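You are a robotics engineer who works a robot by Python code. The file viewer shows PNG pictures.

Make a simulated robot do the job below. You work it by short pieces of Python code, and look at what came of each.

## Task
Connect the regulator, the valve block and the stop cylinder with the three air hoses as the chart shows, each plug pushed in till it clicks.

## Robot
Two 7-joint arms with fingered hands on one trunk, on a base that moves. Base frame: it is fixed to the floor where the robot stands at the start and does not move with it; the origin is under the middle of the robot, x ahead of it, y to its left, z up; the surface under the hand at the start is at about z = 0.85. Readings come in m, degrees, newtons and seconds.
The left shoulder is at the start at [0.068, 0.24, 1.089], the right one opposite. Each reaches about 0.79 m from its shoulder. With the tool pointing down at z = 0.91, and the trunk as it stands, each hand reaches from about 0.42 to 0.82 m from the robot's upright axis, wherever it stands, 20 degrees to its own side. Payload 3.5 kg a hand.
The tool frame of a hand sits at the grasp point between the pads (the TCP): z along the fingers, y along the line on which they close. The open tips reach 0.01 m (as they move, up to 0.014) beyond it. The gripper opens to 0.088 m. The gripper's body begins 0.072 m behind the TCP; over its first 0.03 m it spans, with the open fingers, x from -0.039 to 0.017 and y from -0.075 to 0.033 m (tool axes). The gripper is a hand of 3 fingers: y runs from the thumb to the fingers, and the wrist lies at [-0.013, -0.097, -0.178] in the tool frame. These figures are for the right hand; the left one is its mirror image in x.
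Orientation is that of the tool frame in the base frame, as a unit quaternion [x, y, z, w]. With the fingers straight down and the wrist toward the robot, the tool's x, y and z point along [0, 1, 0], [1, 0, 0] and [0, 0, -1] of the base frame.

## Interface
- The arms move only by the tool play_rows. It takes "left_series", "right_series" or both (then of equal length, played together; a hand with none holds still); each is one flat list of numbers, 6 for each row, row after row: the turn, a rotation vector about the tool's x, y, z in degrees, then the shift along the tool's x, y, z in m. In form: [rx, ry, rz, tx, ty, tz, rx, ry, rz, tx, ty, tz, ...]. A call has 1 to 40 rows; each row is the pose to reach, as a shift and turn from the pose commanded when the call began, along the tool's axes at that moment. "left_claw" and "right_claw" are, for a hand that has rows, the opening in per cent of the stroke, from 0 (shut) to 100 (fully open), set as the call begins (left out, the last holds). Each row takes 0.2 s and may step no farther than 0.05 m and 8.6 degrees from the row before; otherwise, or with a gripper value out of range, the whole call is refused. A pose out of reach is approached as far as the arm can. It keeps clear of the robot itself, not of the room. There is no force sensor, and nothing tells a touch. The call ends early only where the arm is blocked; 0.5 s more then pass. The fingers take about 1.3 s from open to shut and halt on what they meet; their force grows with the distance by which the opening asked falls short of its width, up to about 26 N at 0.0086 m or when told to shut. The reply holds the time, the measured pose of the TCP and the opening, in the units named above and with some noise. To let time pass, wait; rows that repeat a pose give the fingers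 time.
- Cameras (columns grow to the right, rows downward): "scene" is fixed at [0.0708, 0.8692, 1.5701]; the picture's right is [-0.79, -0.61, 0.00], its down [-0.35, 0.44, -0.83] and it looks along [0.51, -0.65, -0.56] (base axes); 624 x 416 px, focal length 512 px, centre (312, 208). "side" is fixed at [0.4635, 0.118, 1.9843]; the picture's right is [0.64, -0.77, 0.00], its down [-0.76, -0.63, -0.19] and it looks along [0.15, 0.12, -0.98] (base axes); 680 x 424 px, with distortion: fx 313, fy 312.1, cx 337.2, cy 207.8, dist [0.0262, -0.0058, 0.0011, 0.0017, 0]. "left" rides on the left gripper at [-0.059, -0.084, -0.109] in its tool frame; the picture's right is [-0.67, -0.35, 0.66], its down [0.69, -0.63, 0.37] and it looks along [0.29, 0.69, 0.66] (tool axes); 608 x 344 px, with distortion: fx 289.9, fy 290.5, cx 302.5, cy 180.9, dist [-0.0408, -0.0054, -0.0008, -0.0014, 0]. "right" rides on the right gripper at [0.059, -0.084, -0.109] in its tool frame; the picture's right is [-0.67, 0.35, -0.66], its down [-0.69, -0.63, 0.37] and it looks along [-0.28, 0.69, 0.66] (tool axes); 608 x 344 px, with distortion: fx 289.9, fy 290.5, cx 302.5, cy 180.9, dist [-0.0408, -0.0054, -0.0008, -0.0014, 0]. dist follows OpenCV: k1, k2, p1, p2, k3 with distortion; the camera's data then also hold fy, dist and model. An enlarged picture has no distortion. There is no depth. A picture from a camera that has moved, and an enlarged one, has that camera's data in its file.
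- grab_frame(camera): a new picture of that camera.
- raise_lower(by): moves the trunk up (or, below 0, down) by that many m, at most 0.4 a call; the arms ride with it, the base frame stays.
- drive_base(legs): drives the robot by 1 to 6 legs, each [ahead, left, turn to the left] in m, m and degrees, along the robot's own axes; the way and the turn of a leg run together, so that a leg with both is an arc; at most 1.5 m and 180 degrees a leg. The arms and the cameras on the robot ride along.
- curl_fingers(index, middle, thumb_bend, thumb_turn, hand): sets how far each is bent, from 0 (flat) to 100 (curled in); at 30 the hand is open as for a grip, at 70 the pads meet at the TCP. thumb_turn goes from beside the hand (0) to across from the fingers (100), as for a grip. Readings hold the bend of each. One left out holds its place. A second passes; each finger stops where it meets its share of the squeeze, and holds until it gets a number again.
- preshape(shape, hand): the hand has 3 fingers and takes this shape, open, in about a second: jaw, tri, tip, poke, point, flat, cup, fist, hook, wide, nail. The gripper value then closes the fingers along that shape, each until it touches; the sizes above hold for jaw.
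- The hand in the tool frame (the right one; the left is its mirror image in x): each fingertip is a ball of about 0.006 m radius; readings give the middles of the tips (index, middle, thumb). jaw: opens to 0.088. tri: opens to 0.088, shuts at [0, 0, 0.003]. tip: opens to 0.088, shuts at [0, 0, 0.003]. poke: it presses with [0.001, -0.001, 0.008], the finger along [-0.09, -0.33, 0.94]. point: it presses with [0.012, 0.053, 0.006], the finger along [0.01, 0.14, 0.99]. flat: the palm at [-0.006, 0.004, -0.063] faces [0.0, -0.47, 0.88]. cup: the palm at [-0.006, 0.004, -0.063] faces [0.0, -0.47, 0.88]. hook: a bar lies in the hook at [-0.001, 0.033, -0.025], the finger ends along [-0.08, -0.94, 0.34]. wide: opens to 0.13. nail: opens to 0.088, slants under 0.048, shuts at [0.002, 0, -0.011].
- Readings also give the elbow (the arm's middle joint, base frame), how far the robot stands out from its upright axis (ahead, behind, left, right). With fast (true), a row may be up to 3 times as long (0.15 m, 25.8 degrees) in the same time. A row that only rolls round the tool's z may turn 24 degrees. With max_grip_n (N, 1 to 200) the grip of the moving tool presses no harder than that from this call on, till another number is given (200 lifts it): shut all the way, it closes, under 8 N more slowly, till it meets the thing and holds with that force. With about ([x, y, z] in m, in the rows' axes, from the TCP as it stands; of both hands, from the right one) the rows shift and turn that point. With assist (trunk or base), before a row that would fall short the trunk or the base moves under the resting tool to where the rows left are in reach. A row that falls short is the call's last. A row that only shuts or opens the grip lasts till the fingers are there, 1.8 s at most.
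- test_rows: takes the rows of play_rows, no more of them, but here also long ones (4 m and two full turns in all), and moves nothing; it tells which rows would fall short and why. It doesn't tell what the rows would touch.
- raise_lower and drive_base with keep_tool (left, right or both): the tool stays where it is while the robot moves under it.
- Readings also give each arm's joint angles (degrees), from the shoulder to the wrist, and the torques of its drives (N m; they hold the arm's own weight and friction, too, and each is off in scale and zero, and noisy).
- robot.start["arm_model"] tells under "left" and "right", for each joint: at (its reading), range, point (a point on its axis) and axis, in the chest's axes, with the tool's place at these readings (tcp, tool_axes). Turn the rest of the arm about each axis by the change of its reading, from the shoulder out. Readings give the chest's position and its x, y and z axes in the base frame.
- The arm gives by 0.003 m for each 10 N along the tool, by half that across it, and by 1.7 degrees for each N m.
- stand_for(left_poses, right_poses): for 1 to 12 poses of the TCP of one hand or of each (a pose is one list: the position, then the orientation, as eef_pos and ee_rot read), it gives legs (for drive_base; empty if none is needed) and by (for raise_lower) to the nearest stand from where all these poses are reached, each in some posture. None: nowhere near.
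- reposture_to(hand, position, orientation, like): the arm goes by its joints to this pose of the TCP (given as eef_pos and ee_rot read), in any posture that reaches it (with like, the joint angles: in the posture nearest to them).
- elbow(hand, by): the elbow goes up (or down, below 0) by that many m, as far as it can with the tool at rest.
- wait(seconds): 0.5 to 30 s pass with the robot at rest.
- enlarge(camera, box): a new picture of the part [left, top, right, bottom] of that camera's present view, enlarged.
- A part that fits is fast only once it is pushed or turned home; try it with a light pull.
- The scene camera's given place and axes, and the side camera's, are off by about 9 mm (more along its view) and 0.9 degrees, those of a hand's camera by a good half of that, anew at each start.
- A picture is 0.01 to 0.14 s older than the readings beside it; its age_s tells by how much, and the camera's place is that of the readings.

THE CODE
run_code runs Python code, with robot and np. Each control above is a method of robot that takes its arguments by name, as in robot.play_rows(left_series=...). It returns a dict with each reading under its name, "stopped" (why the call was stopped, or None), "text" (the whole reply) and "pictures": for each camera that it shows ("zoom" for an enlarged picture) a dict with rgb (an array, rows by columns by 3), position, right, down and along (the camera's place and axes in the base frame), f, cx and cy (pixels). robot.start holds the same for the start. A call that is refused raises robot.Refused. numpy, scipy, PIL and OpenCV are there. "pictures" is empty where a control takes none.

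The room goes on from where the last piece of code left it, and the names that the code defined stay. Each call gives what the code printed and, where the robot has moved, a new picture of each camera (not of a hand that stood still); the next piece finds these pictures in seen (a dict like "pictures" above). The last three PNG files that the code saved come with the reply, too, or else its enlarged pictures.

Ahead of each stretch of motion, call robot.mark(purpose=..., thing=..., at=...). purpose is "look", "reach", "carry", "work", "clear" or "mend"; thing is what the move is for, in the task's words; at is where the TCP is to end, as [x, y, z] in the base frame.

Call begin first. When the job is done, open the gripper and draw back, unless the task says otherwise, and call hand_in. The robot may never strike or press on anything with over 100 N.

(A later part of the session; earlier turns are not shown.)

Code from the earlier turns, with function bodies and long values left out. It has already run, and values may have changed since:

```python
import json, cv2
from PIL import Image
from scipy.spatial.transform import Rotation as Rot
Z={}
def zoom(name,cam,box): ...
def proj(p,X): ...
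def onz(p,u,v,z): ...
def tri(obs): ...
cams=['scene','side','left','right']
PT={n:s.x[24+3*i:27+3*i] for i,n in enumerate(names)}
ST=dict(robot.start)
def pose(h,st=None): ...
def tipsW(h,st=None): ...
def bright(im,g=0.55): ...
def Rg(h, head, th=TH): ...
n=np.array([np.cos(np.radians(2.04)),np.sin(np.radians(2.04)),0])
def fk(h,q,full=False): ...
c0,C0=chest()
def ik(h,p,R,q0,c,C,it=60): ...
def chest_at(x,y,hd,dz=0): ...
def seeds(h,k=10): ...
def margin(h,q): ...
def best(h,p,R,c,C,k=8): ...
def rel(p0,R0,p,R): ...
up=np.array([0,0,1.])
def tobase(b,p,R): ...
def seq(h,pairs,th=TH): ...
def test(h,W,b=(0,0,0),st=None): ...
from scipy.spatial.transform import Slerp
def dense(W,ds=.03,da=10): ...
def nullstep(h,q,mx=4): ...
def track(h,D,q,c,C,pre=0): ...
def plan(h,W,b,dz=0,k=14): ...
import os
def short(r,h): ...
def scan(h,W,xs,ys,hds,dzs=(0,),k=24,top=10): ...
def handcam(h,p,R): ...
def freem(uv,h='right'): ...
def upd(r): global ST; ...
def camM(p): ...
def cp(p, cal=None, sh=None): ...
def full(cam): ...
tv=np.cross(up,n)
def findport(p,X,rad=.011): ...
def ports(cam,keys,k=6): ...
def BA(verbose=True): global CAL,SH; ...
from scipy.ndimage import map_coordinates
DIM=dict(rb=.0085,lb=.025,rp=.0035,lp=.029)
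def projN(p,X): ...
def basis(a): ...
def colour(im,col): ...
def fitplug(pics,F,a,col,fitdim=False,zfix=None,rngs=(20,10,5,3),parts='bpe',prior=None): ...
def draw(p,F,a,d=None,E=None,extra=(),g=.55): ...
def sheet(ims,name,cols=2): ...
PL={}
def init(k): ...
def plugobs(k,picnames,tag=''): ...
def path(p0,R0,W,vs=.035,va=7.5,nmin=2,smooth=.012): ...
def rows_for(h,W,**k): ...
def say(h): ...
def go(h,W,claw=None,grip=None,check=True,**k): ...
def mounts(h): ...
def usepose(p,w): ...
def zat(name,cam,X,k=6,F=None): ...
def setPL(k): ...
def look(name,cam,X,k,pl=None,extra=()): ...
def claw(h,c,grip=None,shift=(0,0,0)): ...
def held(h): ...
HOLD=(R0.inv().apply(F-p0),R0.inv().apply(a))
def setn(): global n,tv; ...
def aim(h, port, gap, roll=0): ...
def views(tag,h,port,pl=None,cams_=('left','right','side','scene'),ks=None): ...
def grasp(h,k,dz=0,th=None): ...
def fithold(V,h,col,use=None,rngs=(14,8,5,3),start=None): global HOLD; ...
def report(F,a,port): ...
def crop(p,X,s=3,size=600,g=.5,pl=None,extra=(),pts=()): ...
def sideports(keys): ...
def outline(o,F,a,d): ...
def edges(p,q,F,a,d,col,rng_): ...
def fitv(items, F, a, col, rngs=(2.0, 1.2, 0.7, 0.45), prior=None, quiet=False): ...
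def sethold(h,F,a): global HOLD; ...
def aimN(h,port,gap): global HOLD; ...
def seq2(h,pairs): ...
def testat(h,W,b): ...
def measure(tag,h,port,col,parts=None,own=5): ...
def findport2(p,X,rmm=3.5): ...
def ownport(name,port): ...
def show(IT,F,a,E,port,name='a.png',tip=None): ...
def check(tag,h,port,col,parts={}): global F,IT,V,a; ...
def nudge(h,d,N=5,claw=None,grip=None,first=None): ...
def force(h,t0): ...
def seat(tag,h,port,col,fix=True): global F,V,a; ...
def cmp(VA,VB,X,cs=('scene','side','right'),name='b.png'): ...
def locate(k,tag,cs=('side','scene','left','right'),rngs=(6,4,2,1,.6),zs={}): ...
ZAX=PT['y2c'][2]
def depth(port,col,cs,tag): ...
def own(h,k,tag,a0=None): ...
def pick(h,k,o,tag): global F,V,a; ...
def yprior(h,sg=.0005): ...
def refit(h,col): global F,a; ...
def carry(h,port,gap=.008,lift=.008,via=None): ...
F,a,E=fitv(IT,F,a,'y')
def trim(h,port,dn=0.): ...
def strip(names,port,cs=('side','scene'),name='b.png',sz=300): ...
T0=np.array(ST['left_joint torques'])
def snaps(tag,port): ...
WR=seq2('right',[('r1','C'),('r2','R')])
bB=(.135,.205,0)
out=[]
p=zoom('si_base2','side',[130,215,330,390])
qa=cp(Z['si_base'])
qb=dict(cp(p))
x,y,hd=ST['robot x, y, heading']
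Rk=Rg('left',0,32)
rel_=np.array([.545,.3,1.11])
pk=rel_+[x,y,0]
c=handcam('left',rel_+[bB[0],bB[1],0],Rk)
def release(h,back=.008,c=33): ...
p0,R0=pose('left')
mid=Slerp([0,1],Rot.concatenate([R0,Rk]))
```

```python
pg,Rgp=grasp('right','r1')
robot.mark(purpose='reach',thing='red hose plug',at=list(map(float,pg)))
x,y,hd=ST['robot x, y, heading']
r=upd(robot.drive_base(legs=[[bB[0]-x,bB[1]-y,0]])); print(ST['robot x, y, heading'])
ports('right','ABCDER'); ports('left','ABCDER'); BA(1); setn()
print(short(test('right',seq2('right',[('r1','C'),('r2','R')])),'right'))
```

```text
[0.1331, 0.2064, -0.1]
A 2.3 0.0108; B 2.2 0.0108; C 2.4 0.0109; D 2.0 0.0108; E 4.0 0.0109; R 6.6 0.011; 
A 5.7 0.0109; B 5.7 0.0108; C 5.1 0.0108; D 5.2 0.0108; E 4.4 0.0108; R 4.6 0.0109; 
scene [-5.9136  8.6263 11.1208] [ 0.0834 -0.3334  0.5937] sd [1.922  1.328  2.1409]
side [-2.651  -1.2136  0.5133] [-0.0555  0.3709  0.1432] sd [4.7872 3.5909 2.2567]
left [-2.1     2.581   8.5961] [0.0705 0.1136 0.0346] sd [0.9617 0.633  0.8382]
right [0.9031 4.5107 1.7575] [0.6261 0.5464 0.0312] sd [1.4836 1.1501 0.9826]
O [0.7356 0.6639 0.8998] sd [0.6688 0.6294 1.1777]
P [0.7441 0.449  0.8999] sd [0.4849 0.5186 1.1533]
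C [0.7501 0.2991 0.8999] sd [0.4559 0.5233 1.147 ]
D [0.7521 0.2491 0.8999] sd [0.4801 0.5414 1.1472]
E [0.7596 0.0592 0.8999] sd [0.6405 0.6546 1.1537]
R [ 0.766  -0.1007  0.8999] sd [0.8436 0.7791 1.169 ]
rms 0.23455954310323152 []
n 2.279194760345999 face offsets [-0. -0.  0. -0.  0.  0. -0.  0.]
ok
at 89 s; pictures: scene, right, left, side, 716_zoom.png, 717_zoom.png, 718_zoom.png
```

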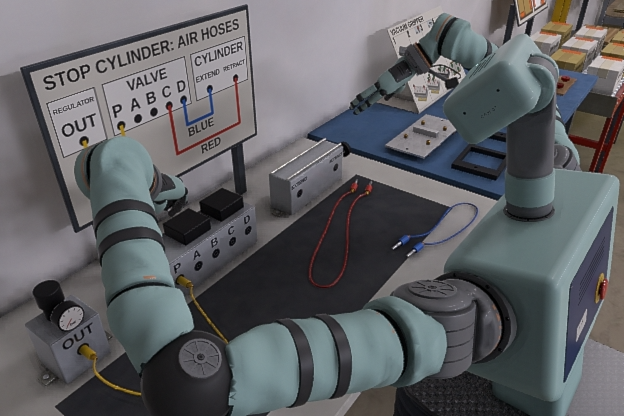

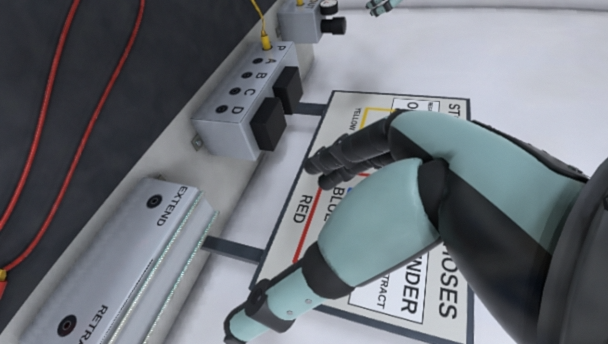

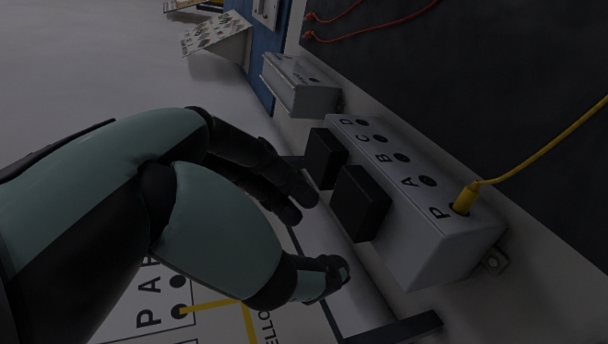

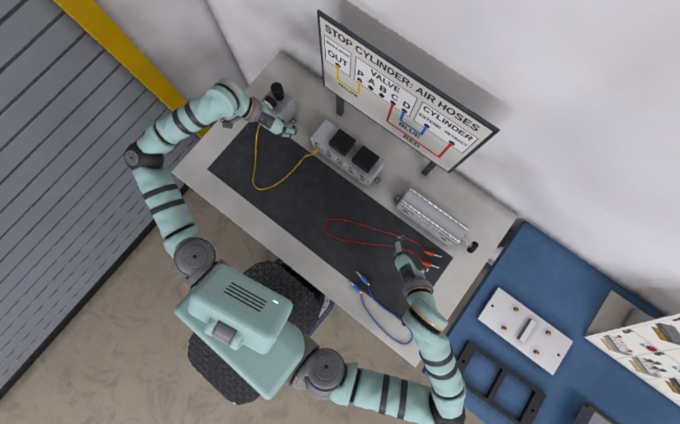

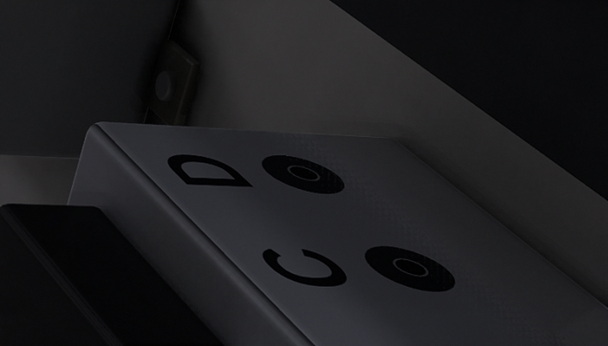

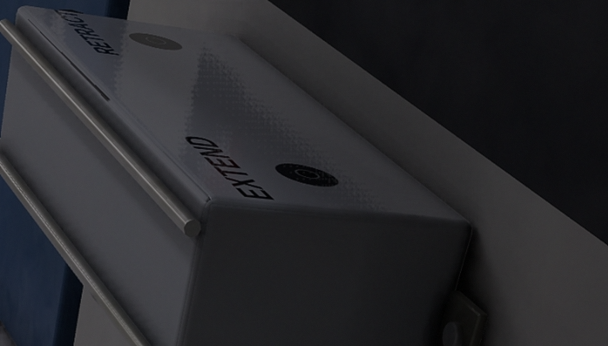

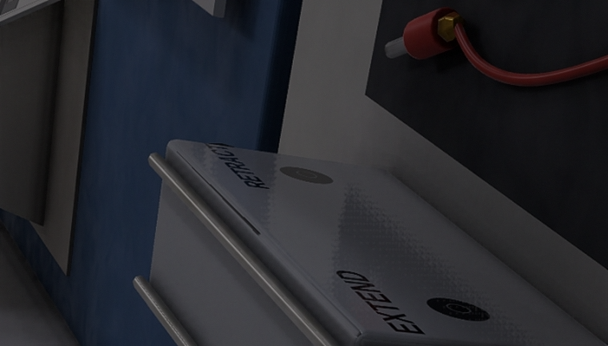

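```python
for k in('r1','r2'): locate(k,'w4'+k,('side','scene','left'),rngs=(3,2,1,.6))
for k in('b1','b2'): locate(k,'w4'+k,('side','scene'),rngs=(3,2,1,.6))
pg,Rgp=grasp('right','r1'); p0,R0=pose('right'); mid=Slerp([0,1],Rot.concatenate([R0,Rgp]))
r=go('right',[(pg+[-.018,.008,.11],mid(.9)),(pg+.06*up+[-.004,0,0],Rgp),(pg+.024*up,Rgp)],claw=29,vs=.03)
V={c:zat('v30'+c,c,PL['r1'][0]-.012*PL['r1'][1],3 if c=='right' else 6) for c in cams}
sheet([draw(q,*PL['r1'],extra=tipsW('right')) for q in V.values() if q is not None],'a.png')
```

```text
edges ['133/139', '115/119', '112/128'] off [[-0.0, 0.3], [-0.1, -0.1], [0.1, -0.2]] tip sd [0.35 0.51 0.44]
r1 [ 0.7118 -0.1148  0.8572] [-0.2596 -0.0992 -0.1745] head -67.14003657580804
edges ['131/139', '117/121', '112/124'] off [[-0.1, 0.3], [-0.1, -0.0], [0.0, -0.1]] tip sd [0.33 0.51 0.43]
r2 [ 0.6753 -0.1301  0.8573] [-0.0921 -0.2311 -0.1967] head -67.19538300019214
edges ['142/143', '130/132'] off [[-0.1, 0.3], [-0.4, 0.3]] tip sd [0.44 0.52 0.55]
b1 [0.4862 0.0292 0.8576] [-0.1723 -0.0136  0.1288] head 84.04622995335441
edges ['136/142', '130/133'] off [[-0.3, 0.4], [-0.5, 0.2]] tip sd [0.43 0.52 0.56]
b2 [0.4471 0.0327 0.8574] [-0.3045 -0.879  -0.1007] head 84.08786250261431
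right t 92.2 pos [ 0.704  -0.0957  0.8821] open 0.0244 q [ 53.  74. -38. 105.  85. -70.  38.] tips [[0.0047, 0.0181, 0.0036], [-0.0093, 0.0185, 0.0028], [-0.0002, -0.0204, 0.0028]]
  err mm [-0.3702  1.5758 -2.1203] deg [-0.1243 -0.0101 -0.0827] 13 rows
at 92 s; pictures: scene, right, side, a.png
```

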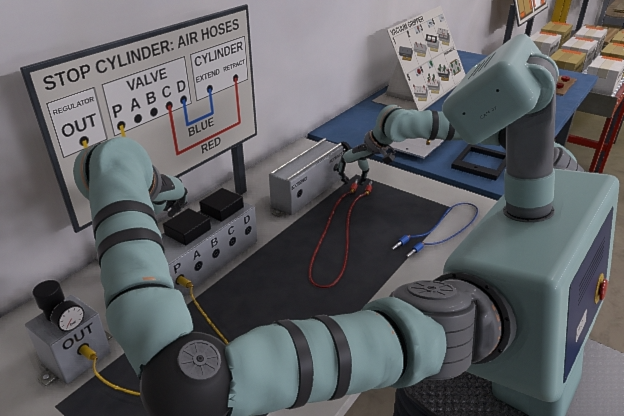

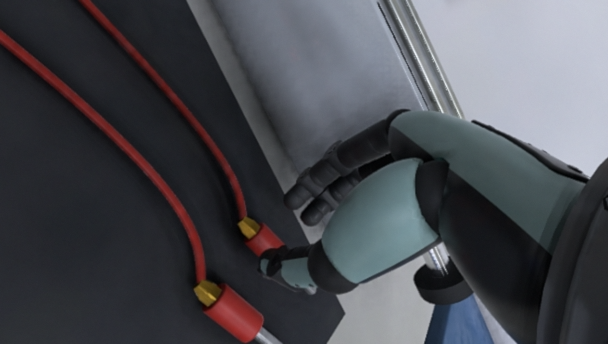

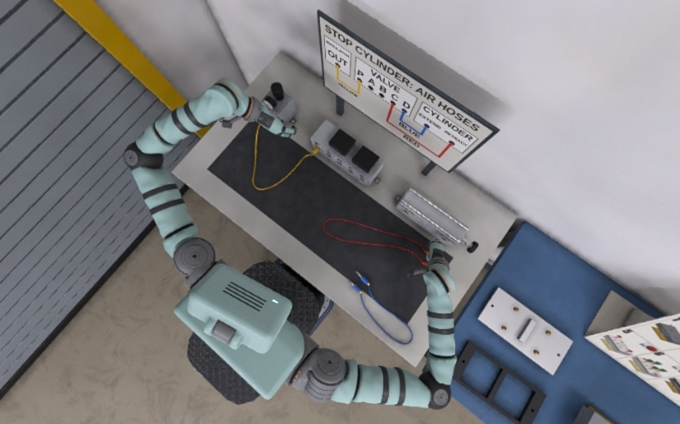

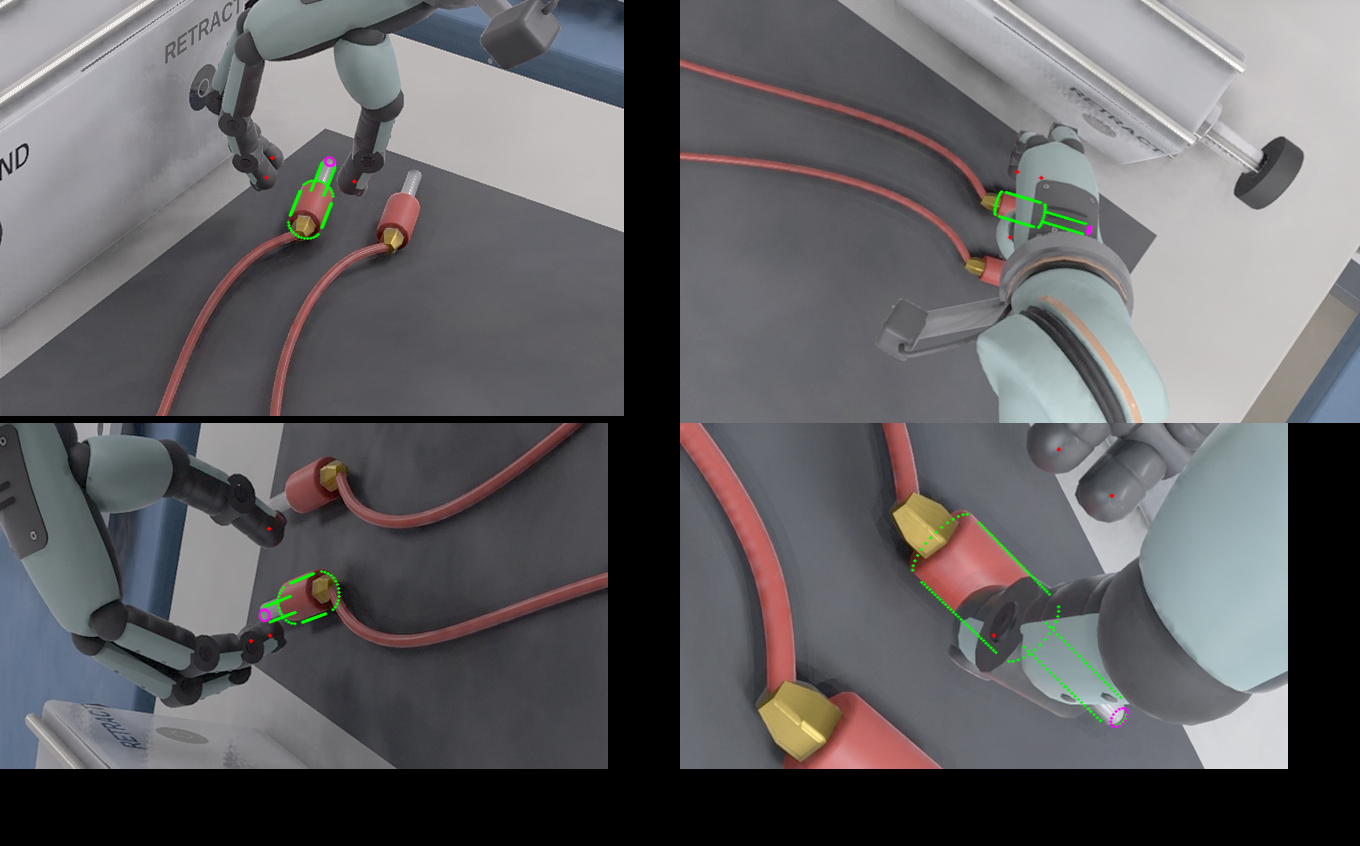

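```python
def pick(h,k,o,tag,dz=-.0007):
    global V,F,a
    F,a=o; F=F.copy(); F[2]=(F[2]+ZAX)/2; PL[k]=(F,a)
    p,R=grasp(h,k,dz); t0=np.array(ST[h+'_joint torques'])
    r=go(h,[(p,R)],nmin=4); print('  force',force(h,t0))
    if r is None: return
    claw(h,0,grip=14); print('  force',force(h,t0))
    V={h:zat(tag+h,h,F-.012*a,3.5)}; usepose(V[h],1); V[h]['shot']=None; yp=yprior(h)
    F,a,E=fitv([(V[h],'be',.01)],F,a,k[0],rngs=(5,3,1.5,.6),prior=lambda FF,aa:np.r_[aa[2]/.02,(FF[2]-ZAX)/.002,yp(FF,aa)]); sethold(h,F,a); print(HOLD)
    for c in cams:
        if c!=h: V[c]=zat(tag+c,c,F-.012*a,6)
    sheet([draw(q,F,a,extra=tipsW(h)) for q in V.values() if q is not None],'a.png')
ZAX=.8574
o=own('right','r1','o2')
pick('right','r1',o,'g3')
```

```text
edges ['42/42'] off [[-0.0, 0.0]] tip sd [0.36 0.16 0.34]
own [ 0.7115 -0.1141  0.8562] [-0.2423  0.7192 -1.0523] -67.29354188814457
right t 93.2 pos [ 0.7039 -0.0961  0.8616] open 0.0244 q [ 51.  73. -38. 104.  82. -68.  37.] tips [[0.0047, 0.0181, 0.0036], [-0.0093, 0.0185, 0.0028], [-0.0002, -0.0204, 0.0028]]
  err mm [-0.2748  0.4369  2.516 ] deg [-0.1256 -0.003   0.2294] 4 rows
  force [-0.9 -0.3  0.4]
right t 94.3 pos [ 0.7038 -0.0964  0.8617] open 0.0115 q [ 51.  73. -38. 104.  82. -68.  37.] tips [[0.005, 0.0112, 0.0031], [-0.0093, 0.0111, 0.0036], [-0.0005, -0.0109, 0.0022]]
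  force [-0.9 -0.1  0.5]
edges ['19/20'] off [[-0.0, 0.0]] tip sd [1.15 0.29 1.1 ]
(array([-0.0217, -0.0007,  0.0072]), array([-0.9963, -0.0215,  0.0832]))
at 94 s; pictures: scene, right, side, a.png
```

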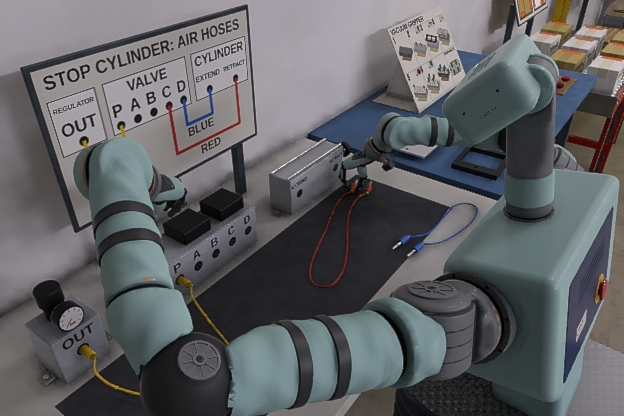

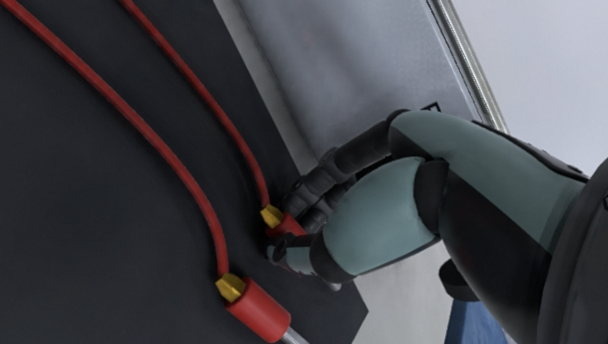

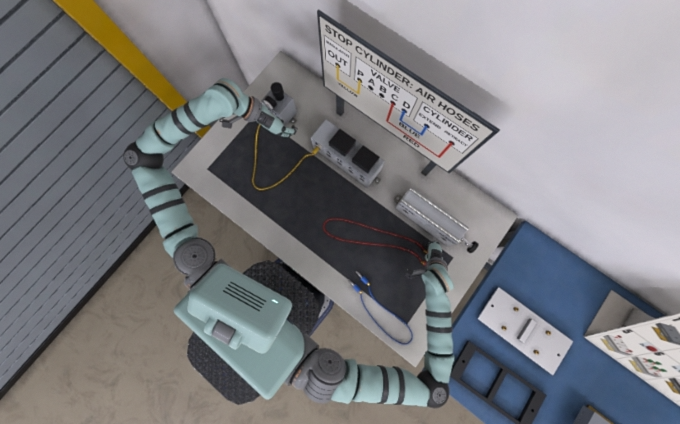

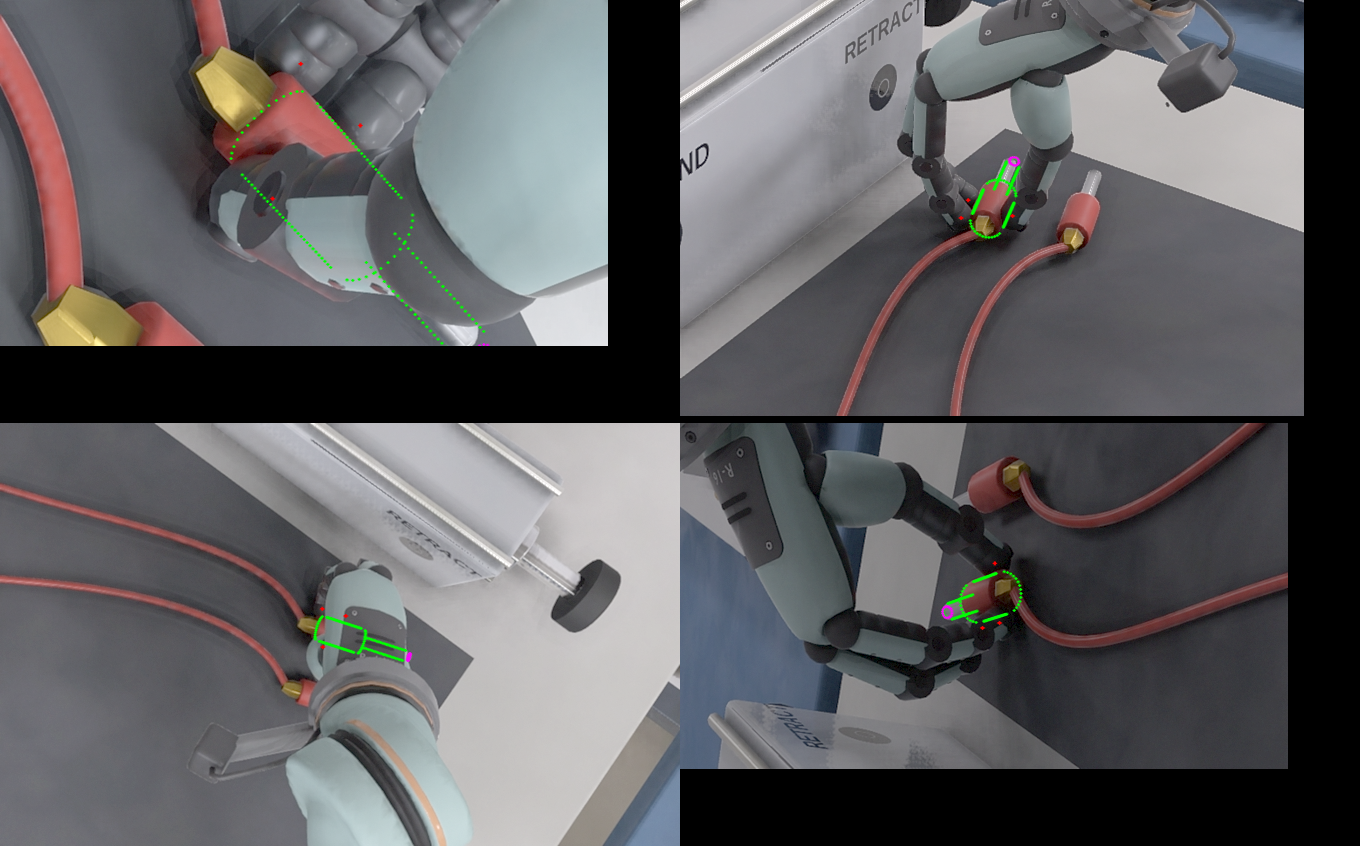

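```python
IT=[(V['right'],'bet',.6),(V['scene'],'bepqt',.4),(V['left'],'be',.6),(V['side'],'e',.4)]
F,a,E=fitv(IT,*PL['r1'],'r',rngs=(3,2,1,.6)); sethold('right',F,a); print(F,HOLD)
sheet([crop(V[c],F-.015*a,4,pl=None,extra=tipsW('right')+[F-.019*a],g=.45) for c in('scene','left')],'a.png')
```

```text
edges ['28/29', '90/98', '46/50', '6/11'] off [[-1.7, -1.3], [-0.5, 0.1], [-0.1, -0.8], [1.0, 0.3]] tip sd [0.29 0.34 0.38]
[ 0.7117 -0.1156  0.8568] (array([-0.0203, -0.0002,  0.0067]), array([-0.9969, -0.0082,  0.0779]))
at 94 s; pictures: a.png
```

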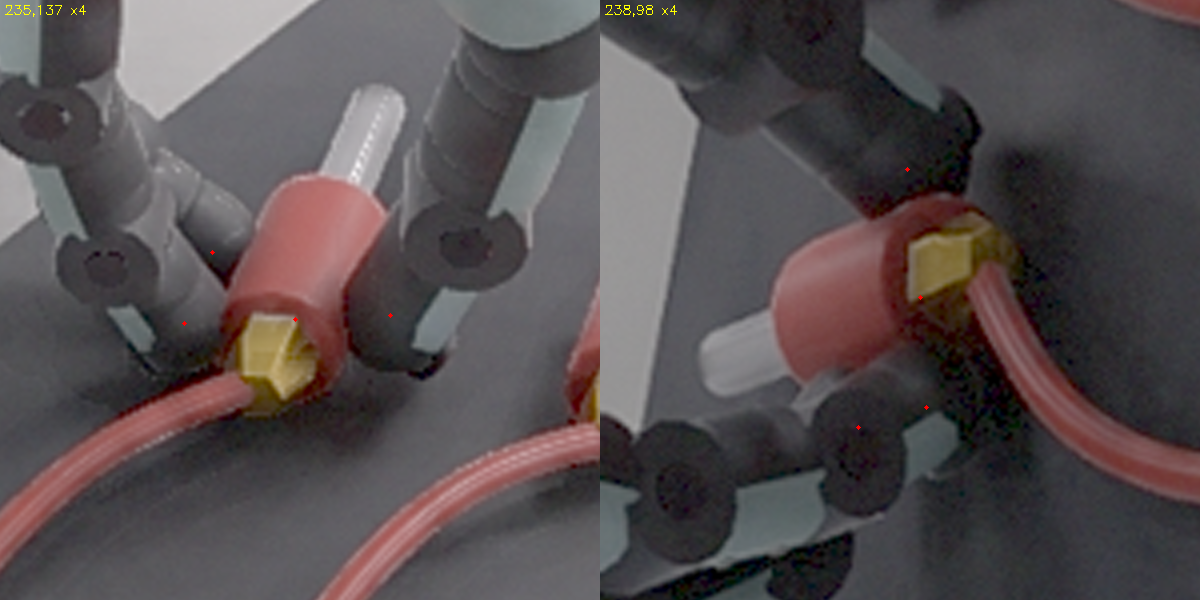

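```python
HOLD=(np.array([-.0193,-.0003,.0052]),HOLD[1])
def carry2(h,port,via,gap=.008,vs=.028):
    p,R=aim(h,port,gap); p0,R0=pose(h); mid=Slerp([0,1],Rot.concatenate([R0,R])); q=p-.025*n
    return go(h,[(p0+.012*up,R0)]+[(np.array(v),mid(s)) for v,s in via]+[(q,R),(p,R)],vs=vs,va=7)
robot.mark(purpose='carry',thing='red hose plug to valve port C',at=list(map(float,aim('right','C',.008)[0])))
p0,R0=pose('right')
r=carry2('right','C',[(p0+[-.008,.005,.042],.03),((.655,.03,.925),.55),((.65,.2,.915),.95)])
if r: check('v31','right','C','r',dict(left='beqt'))
```

```text
right t 99.3 pos [0.6939 0.2968 0.9055] open 0.0106 q [ 85.  20. -50.  68. 109. -84. -14.] tips [[0.0055, 0.0097, 0.0029], [-0.0093, 0.0111, 0.0036], [-0.0001, -0.0117, 0.0016]]
  err mm [ 1.0845 -0.2034  1.9596] deg [ 0.0011 -0.116   0.2344] 19 rows
P none; A 4.2 0.0109; B 3.6 0.011; C 3.7 0.011; D 3.7 0.0108; E none; R none; 
own port offset mm [ 0.25 -0.65] score 0.93
edges ['28/30', '21/27', '22/25', '26/27'] off [[-0.2, 0.7], [0.2, -0.5], [0.0, 0.0], [-1.0, -0.2]] tip sd [0.23 0.22 0.27]
tip: gap 8.3 left -0.4 up 3.6 | yaw -0.8 pitch 4.2
(array([-0.0179, -0.0001,  0.0056]), array([-0.9996, -0.0268,  0.0075]))
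at 99 s; pictures: scene, right, side, a.png
```

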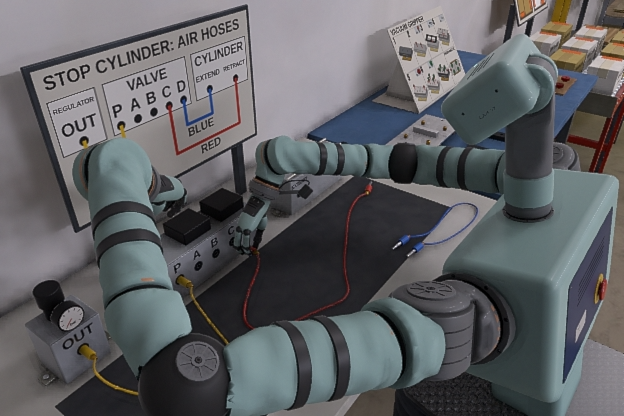

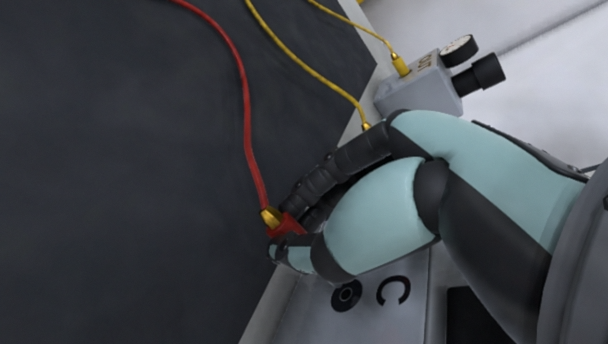

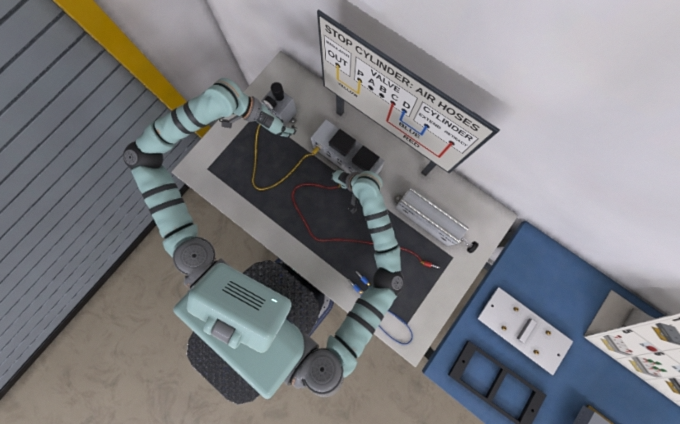

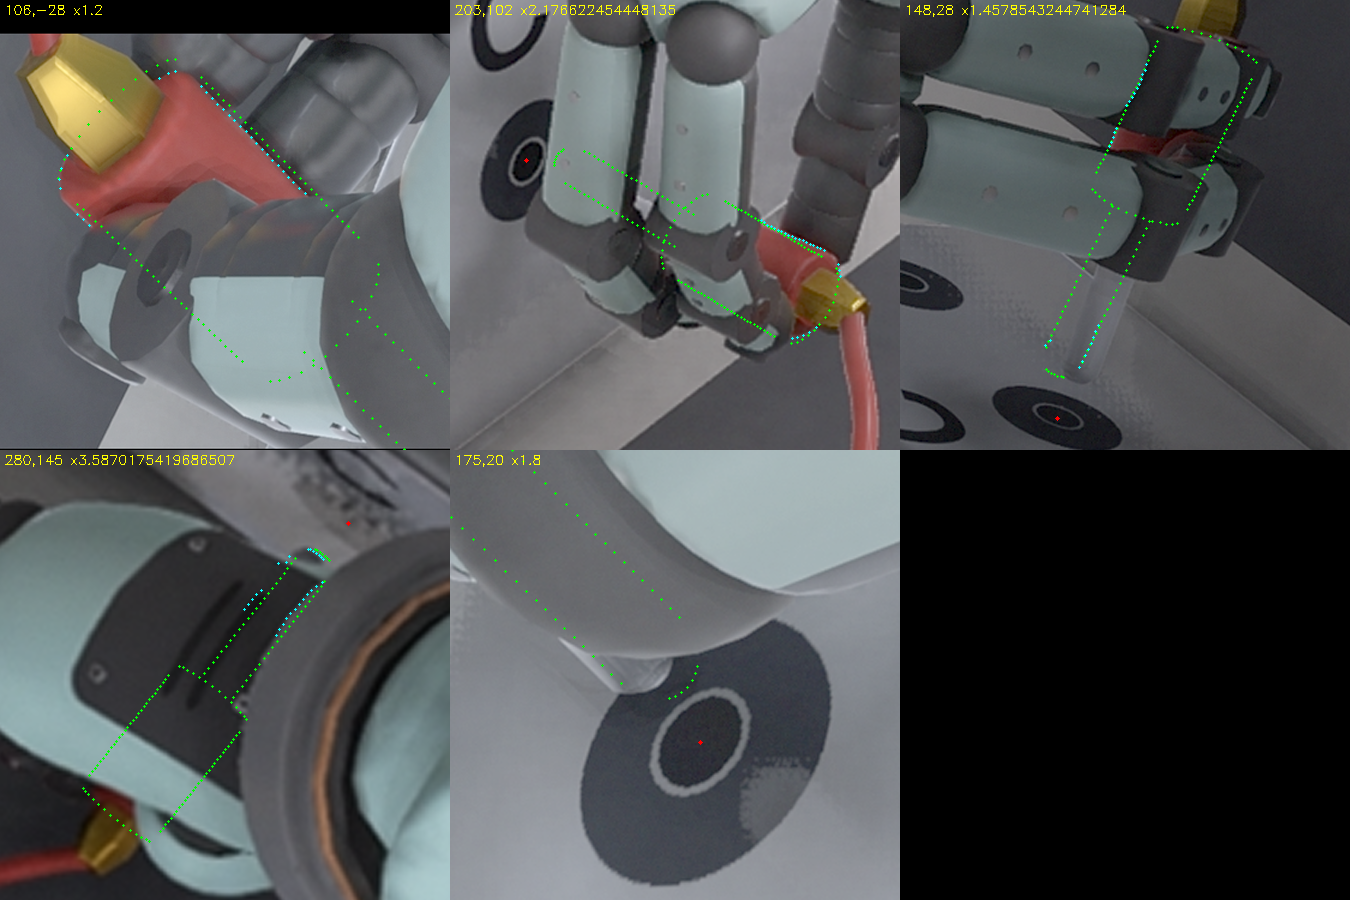

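```python
import inspect
def edges(p,q,F,a,d,col,rng_):
    P,Tg,K,Cn=outline(q['position'],F,a,d); u=projN(q,P); t=projN(q,P+1e-4*Tg)-u; t/=np.linalg.norm(t,axis=1)[:,None]
    N=np.c_[-t[:,1],t[:,0]]; N*=np.sign(((u-projN(q,Cn))*N).sum(1))[:,None]
    if 'chan' not in p or p['chan'][0]!=col+'3':
        r,g,b=[p['rgb'][...,i].astype(np.float32) for i in range(3)]; c={'y':np.minimum(r,g)-b,'r':r+b-2*g,'b':b-r}[col]
        p['chan']=(col+'3',cv2.GaussianBlur(c,(0,0),.9),cv2.GaussianBlur(np.log((r+g+b)/3+12),(0,0),1.0))
    _,cc,lum=p['chan']; H,W=cc.shape; s=np.arange(-rng_,rng_+.01,.25); out=[]; cm=max(15,np.percentile(cc,99.7))
    for i in range(len(u)):
        xy=u[i]+s[:,None]*N[i]
        if xy.min()<2 or xy[:,0].max()>W-3 or xy[:,1].max()>H-3: continue
        val=lambda im,o:np.mean([map_coordinates(im,[xy[:,1]-.5+o*N[i,1]+w*t[i,1],xy[:,0]-.5+o*N[i,0]+w*t[i,0]],order=1) for w in(-1,0,1)],0)
        if K[i] in 'pqt': g=np.abs(val(lum,.6)-val(lum,-.6))/1.2; thr=.015
        else: g=-(val(cc,.6)-val(cc,-.6))/1.2/cm; thr=.06
        j=np.argmax(g*np.exp(-(s/rng_)**2*.7))
        if g[j]>thr and 1<j<len(s)-2:
            w=np.clip(g-.7*g[j],0,None)*(np.abs(s-s[j])<1.6); out.append((i,u[i]+(w@s)/w.sum()*N[i],N[i],K[i]))
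    return out
def fromtip(tip):
    rear=F-DIM['lb']*a; aa=(tip-rear)/np.linalg.norm(tip-rear); return tip-DIM['lp']*aa,aa
tip,rs=tri([(cp(V['left']),270,285),(cp(V['tip']),282,143)]); print(rs,(tip-PT['C'])@n,(tip-PT['C'])@tv,(tip-PT['C'])[2])
IT=[(V['right'],'be',.3),(V['scene'],'be',.4),(V['left'],'beqt',.3),(V['tip'],'t',.2)]
F,a,E=fitv(IT,*fromtip(tip),'r',rngs=(1.5,1,.6,.45)); report(F,a,'C'); sethold('right',F,a); print(HOLD)
show(IT[:3],F,a,E,'C',tip=V['tip'])
```

```text
[0.0002, 0.0002] -0.008171710210690925 0.0005135272307760335 3.7699708132610255e-05
edges ['30/30', '24/24', '37/51', '7/7'] off [[0.1, 0.0], [0.0, -0.2], [0.2, -0.1], [0.0, 0.0]] tip sd [0.19 0.2  0.22]
tip: gap 7.7 left 1.0 up 0.5 | yaw 1.7 pitch 0.4
(array([-0.0184, -0.    ,  0.0069]), array([-0.9972,  0.0176,  0.0722]))
at 99 s; pictures: a.png
```

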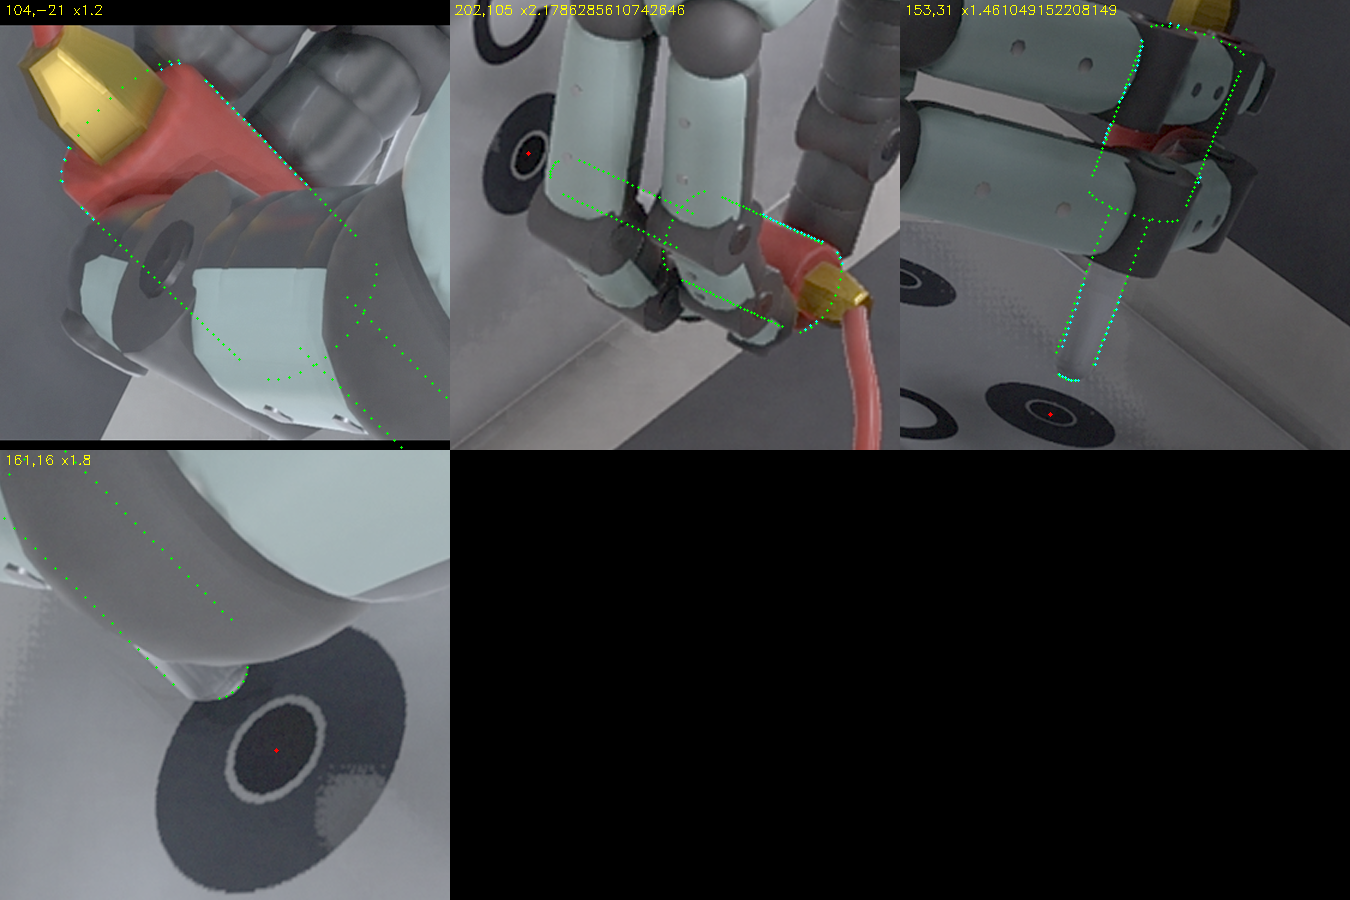

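```python
def check(tag,h,port,col,parts={}):
    global V,F,a,IT,E
    o='right' if h=='left' else 'left'
    V=measure(tag,h,port,col); F,a=held(h)
    if V['tip'] is not None: ownport(tag+'tip',port)
    P_={h:'be',o:'beqt','scene':'be','side':'','tip':'',**parts}
    IT=[(V[c],P_[c],.4 if c=='scene' else .3) for c in(h,'scene',o,'side','tip') if V[c] is not None and P_[c]]
    F,a,E=fitv(IT,F,a,col,rngs=(3,2,1.2,.7,.45)); report(F,a,port); sethold(h,F,a); print(HOLD)
    k=[i for i,it in enumerate(IT) if it[0] is not V['tip']]
    show([IT[i] for i in k],F,a,[E[i] for i in k],port,tip=V['tip'])
robot.mark(purpose='work',thing='red hose plug into valve port C',at=list(map(float,aim('right','C',-.0297)[0])))
r=go('right',[aim('right','C',.002)],nmin=3)
check('v32','right','C','r',dict(tip='t'))
```

```text
right t 100.1 pos [0.699  0.296  0.9033] open 0.0105 q [ 85.  20. -50.  67. 109. -83. -13.] tips [[0.0055, 0.0097, 0.0029], [-0.0093, 0.0111, 0.0036], [0.0, -0.0116, 0.002]]
  err mm [-0.6119 -1.5094 -2.08  ] deg [ 0.1933  0.2446 -0.3434] 3 rows
P none; A 3.3 0.0109; B 3.1 0.011; C none; D 2.9 0.0108; E none; R none; 
own port offset mm [-1.   0.6] score 0.61
edges ['29/29', '27/27', '27/40', '7/7'] off [[-0.0, -0.1], [0.1, 0.3], [-0.0, -0.1], [0.2, 0.2]] tip sd [0.2  0.23 0.25]
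tip: gap 2.8 left -0.1 up -1.5 | yaw 0.3 pitch -1.1
(array([-0.0182,  0.0013,  0.0058]), array([-0.9957,  0.0289,  0.0878]))
at 100 s; pictures: scene, right, side, a.png
```

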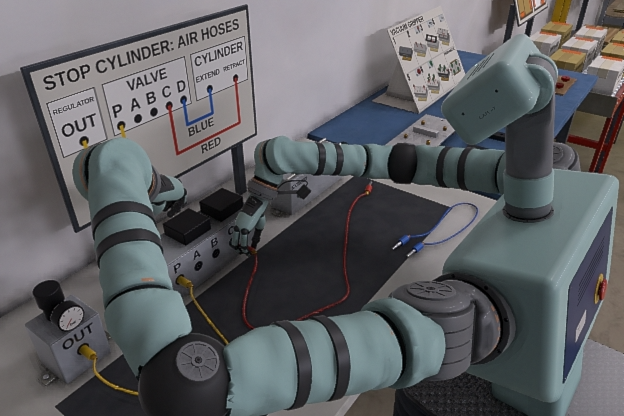

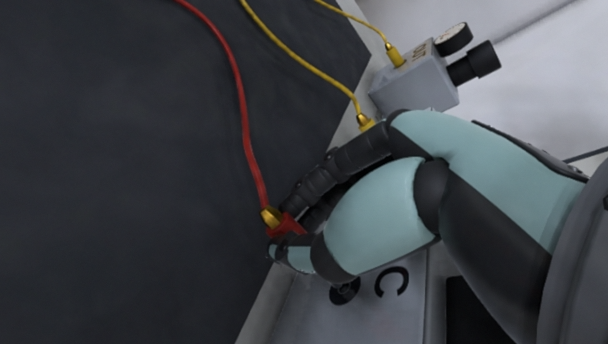

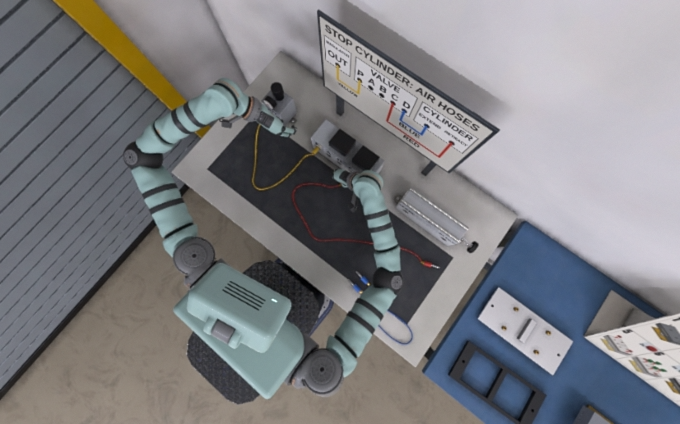

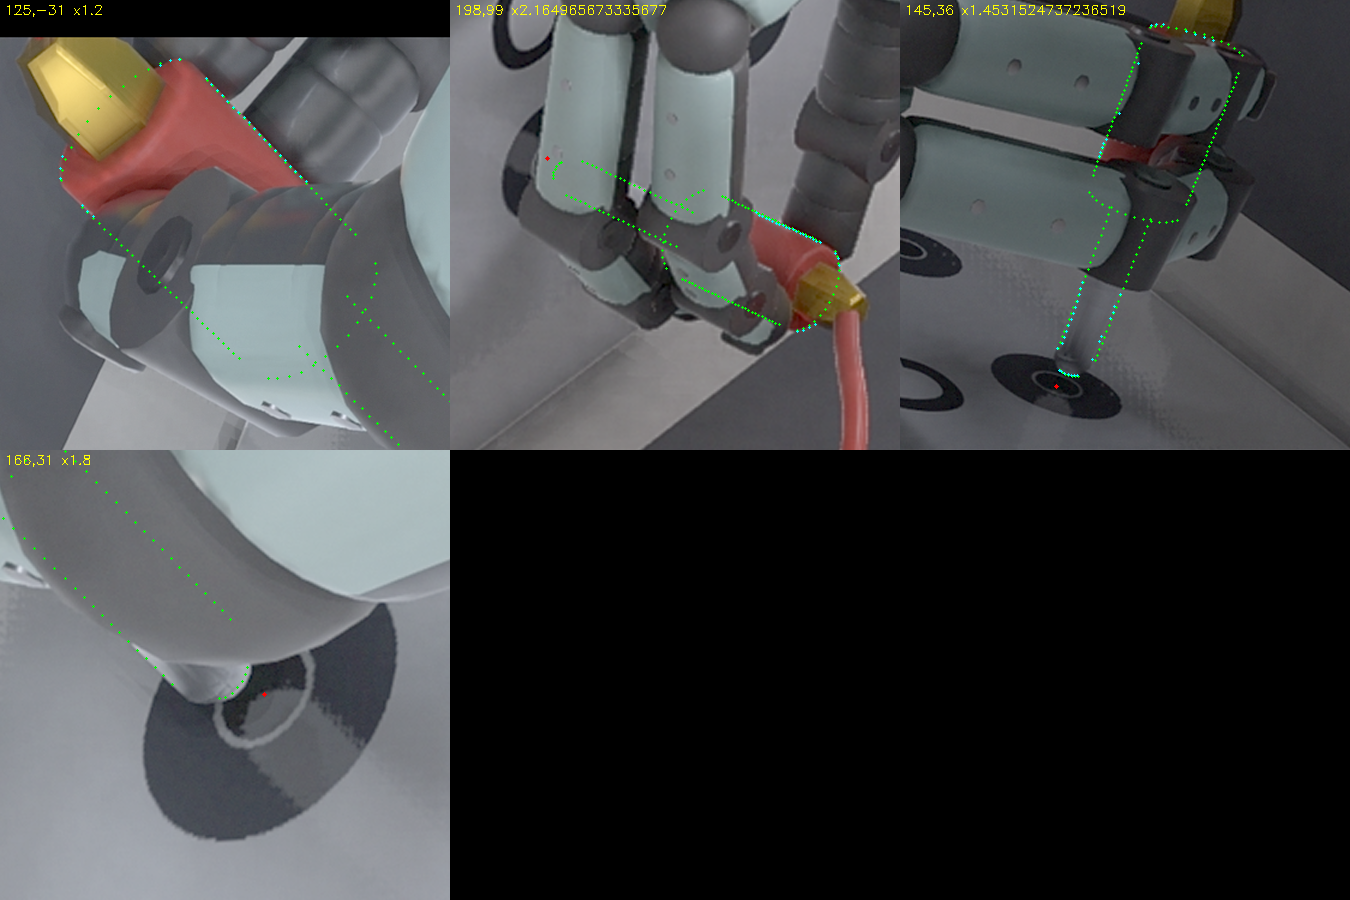

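```python
def enter(h,port,d=.014,gain=.85):
    global T0
    t=F+DIM['lp']*a-PT[port]; off=-gain*((t@tv)*tv+t[2]*up); p,R=pose(h); T0=np.array(ST[h+'_joint torques']); rows=[]
    for x in(.0002,.001,.003,.006,.0095,.0125,.014): rows+=[0,0,0]+list(map(float,R.inv().apply(off+x*d/.014*n)))
    upd(robot.play_rows(**{h+'_series':rows})); say(h); print('  moved',(pose(h)[0]-p)@n*1e3,'force',force(h,T0))
enter('right','C')
def seat(tag,h,port,col):
    global V,F,a
    o='right' if h=='left' else 'left'; F,a=held(h); X=F-.012*a
    V={h:zat(tag+h,h,X,4)}
    for c in(o,'side','scene'): V[c]=zat(tag+c,c,X,6)
    IT=[(V[c],'be',1.5 if c==h else .4) for c in(h,'scene',o,'side') if V[c] is not None]
    pr=lambda FF,aa:np.array([(FF-PT[port])@tv/.0007,(FF-PT[port])[2]/.0007,aa@tv/.02,aa[2]/.02])
    F0=PT[port]+n*min(0,(F-PT[port])@n)
    F,a,E=fitv(IT,F0,n,col,rngs=(4,2.5,1.2,.7),prior=pr); print('shoulder gap mm %.1f'%((PT[port]-F)@n*1e3)); report(F,a,port)
    show(IT,F,a,E,port)
seat('v33','right','C','r')
```

```text
right t 101.9 pos [0.7132 0.2985 0.9053] open 0.0105 q [ 87.  18. -49.  61. 110. -84. -16.] tips [[0.0055, 0.0097, 0.0029], [-0.0093, 0.0111, 0.0036], [0.0, -0.0116, 0.002]]
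  moved 14.28818881311182 force [ 3.2 -0.2 -0.7]
edges ['19/21', '28/28', '10/10', '6/13'] off [[3.0, 1.3], [-0.3, 0.2], [0.2, -0.9], [0.6, -0.4]] tip sd [0.29 0.42 0.46]
shoulder gap mm 19.2
tip: gap -10.5 left -0.8 up -0.7 | yaw -1.0 pitch -1.1
at 102 s; pictures: scene, right, side, a.png
```

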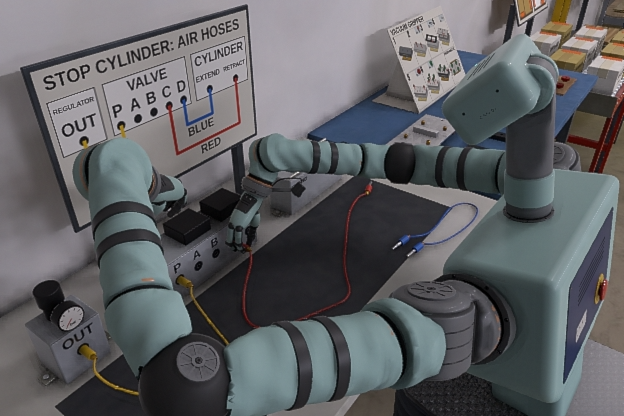

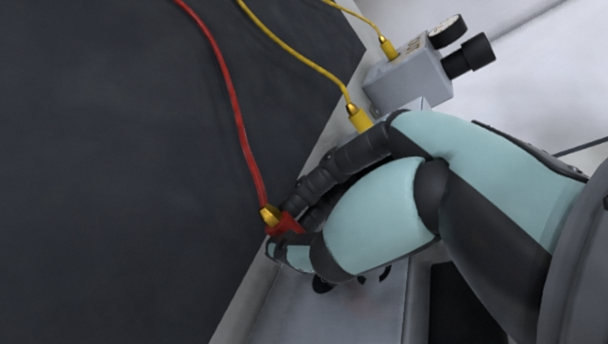

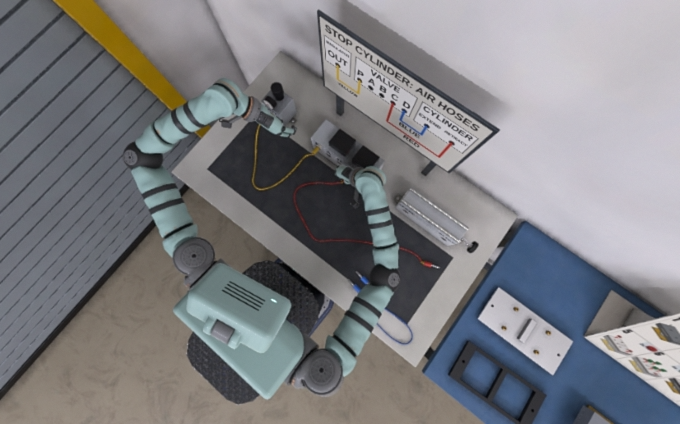

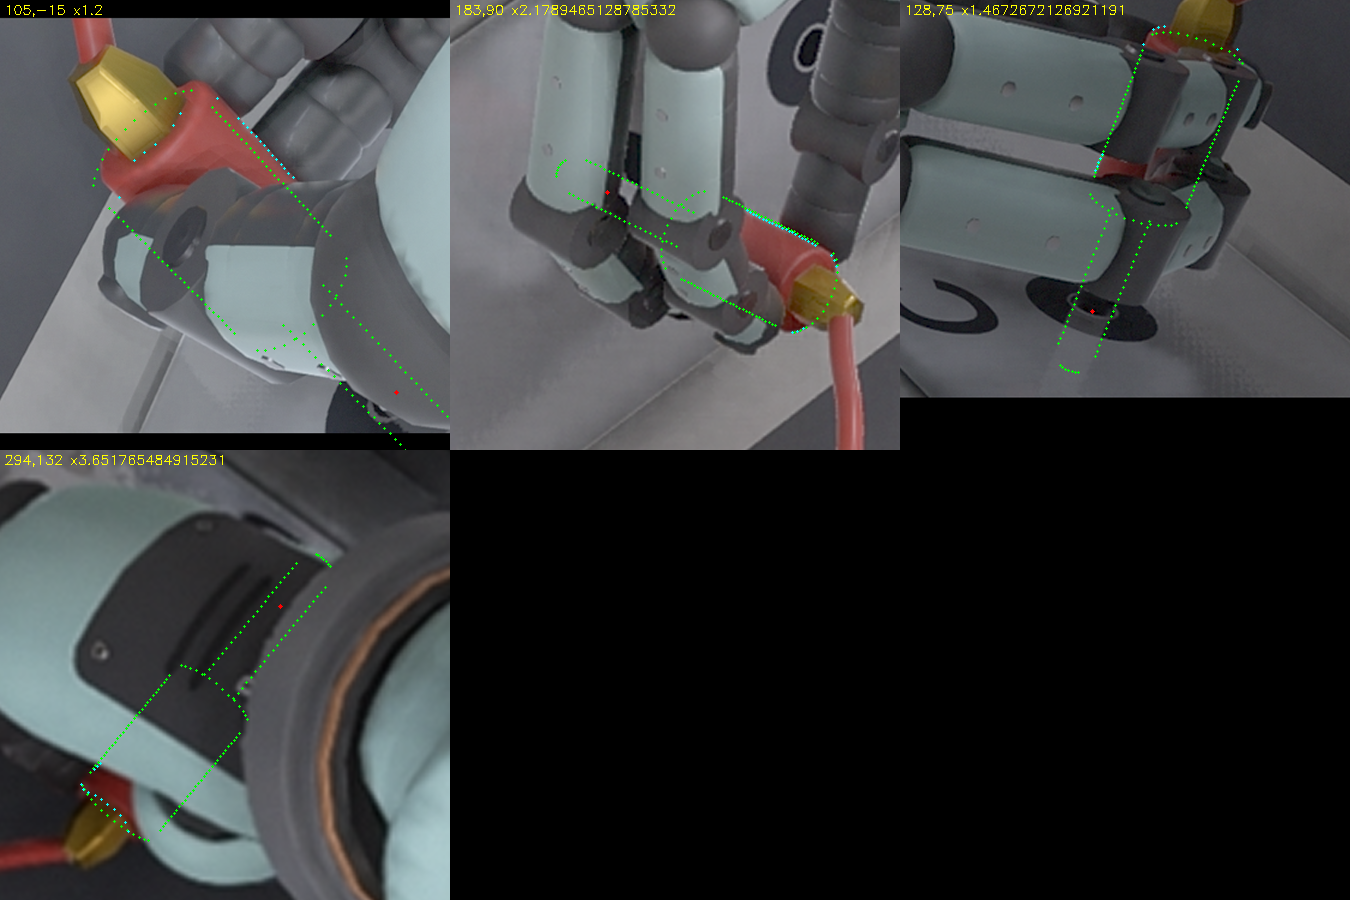

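```python
nudge('right',.0245*n,N=9,claw=0,grip=20); print('   TOTAL',force('right',T0)); seat('v34','right','C','r')
strip(['v33','v34'],'C',('side','scene','left'))
```

```text
right t 104.0 pos [0.736  0.2996 0.9108] open 0.0099 q [ 90.  14. -47.  49. 112. -85. -24.] tips [[0.0047, 0.007, 0.0028], [-0.0092, 0.0084, 0.0016], [0.0025, -0.0054, 0.0011]]
  moved n/left/up mm [22.8  0.2  5.5] force n/left/up [  4.1   0.5 -10.1]
   TOTAL [  7.2  -0.  -10.8]
edges ['28/32', '38/47', '30/33', '12/14'] off [[-0.4, -1.9], [1.2, 0.1], [-0.1, 0.2], [0.1, -0.6]] tip sd [0.32 0.31 0.45]
shoulder gap mm 3.0
tip: gap -26.7 left -0.1 up -0.2 | yaw -0.3 pitch 1.8
at 104 s; pictures: scene, right, side, a.png, b.png
```

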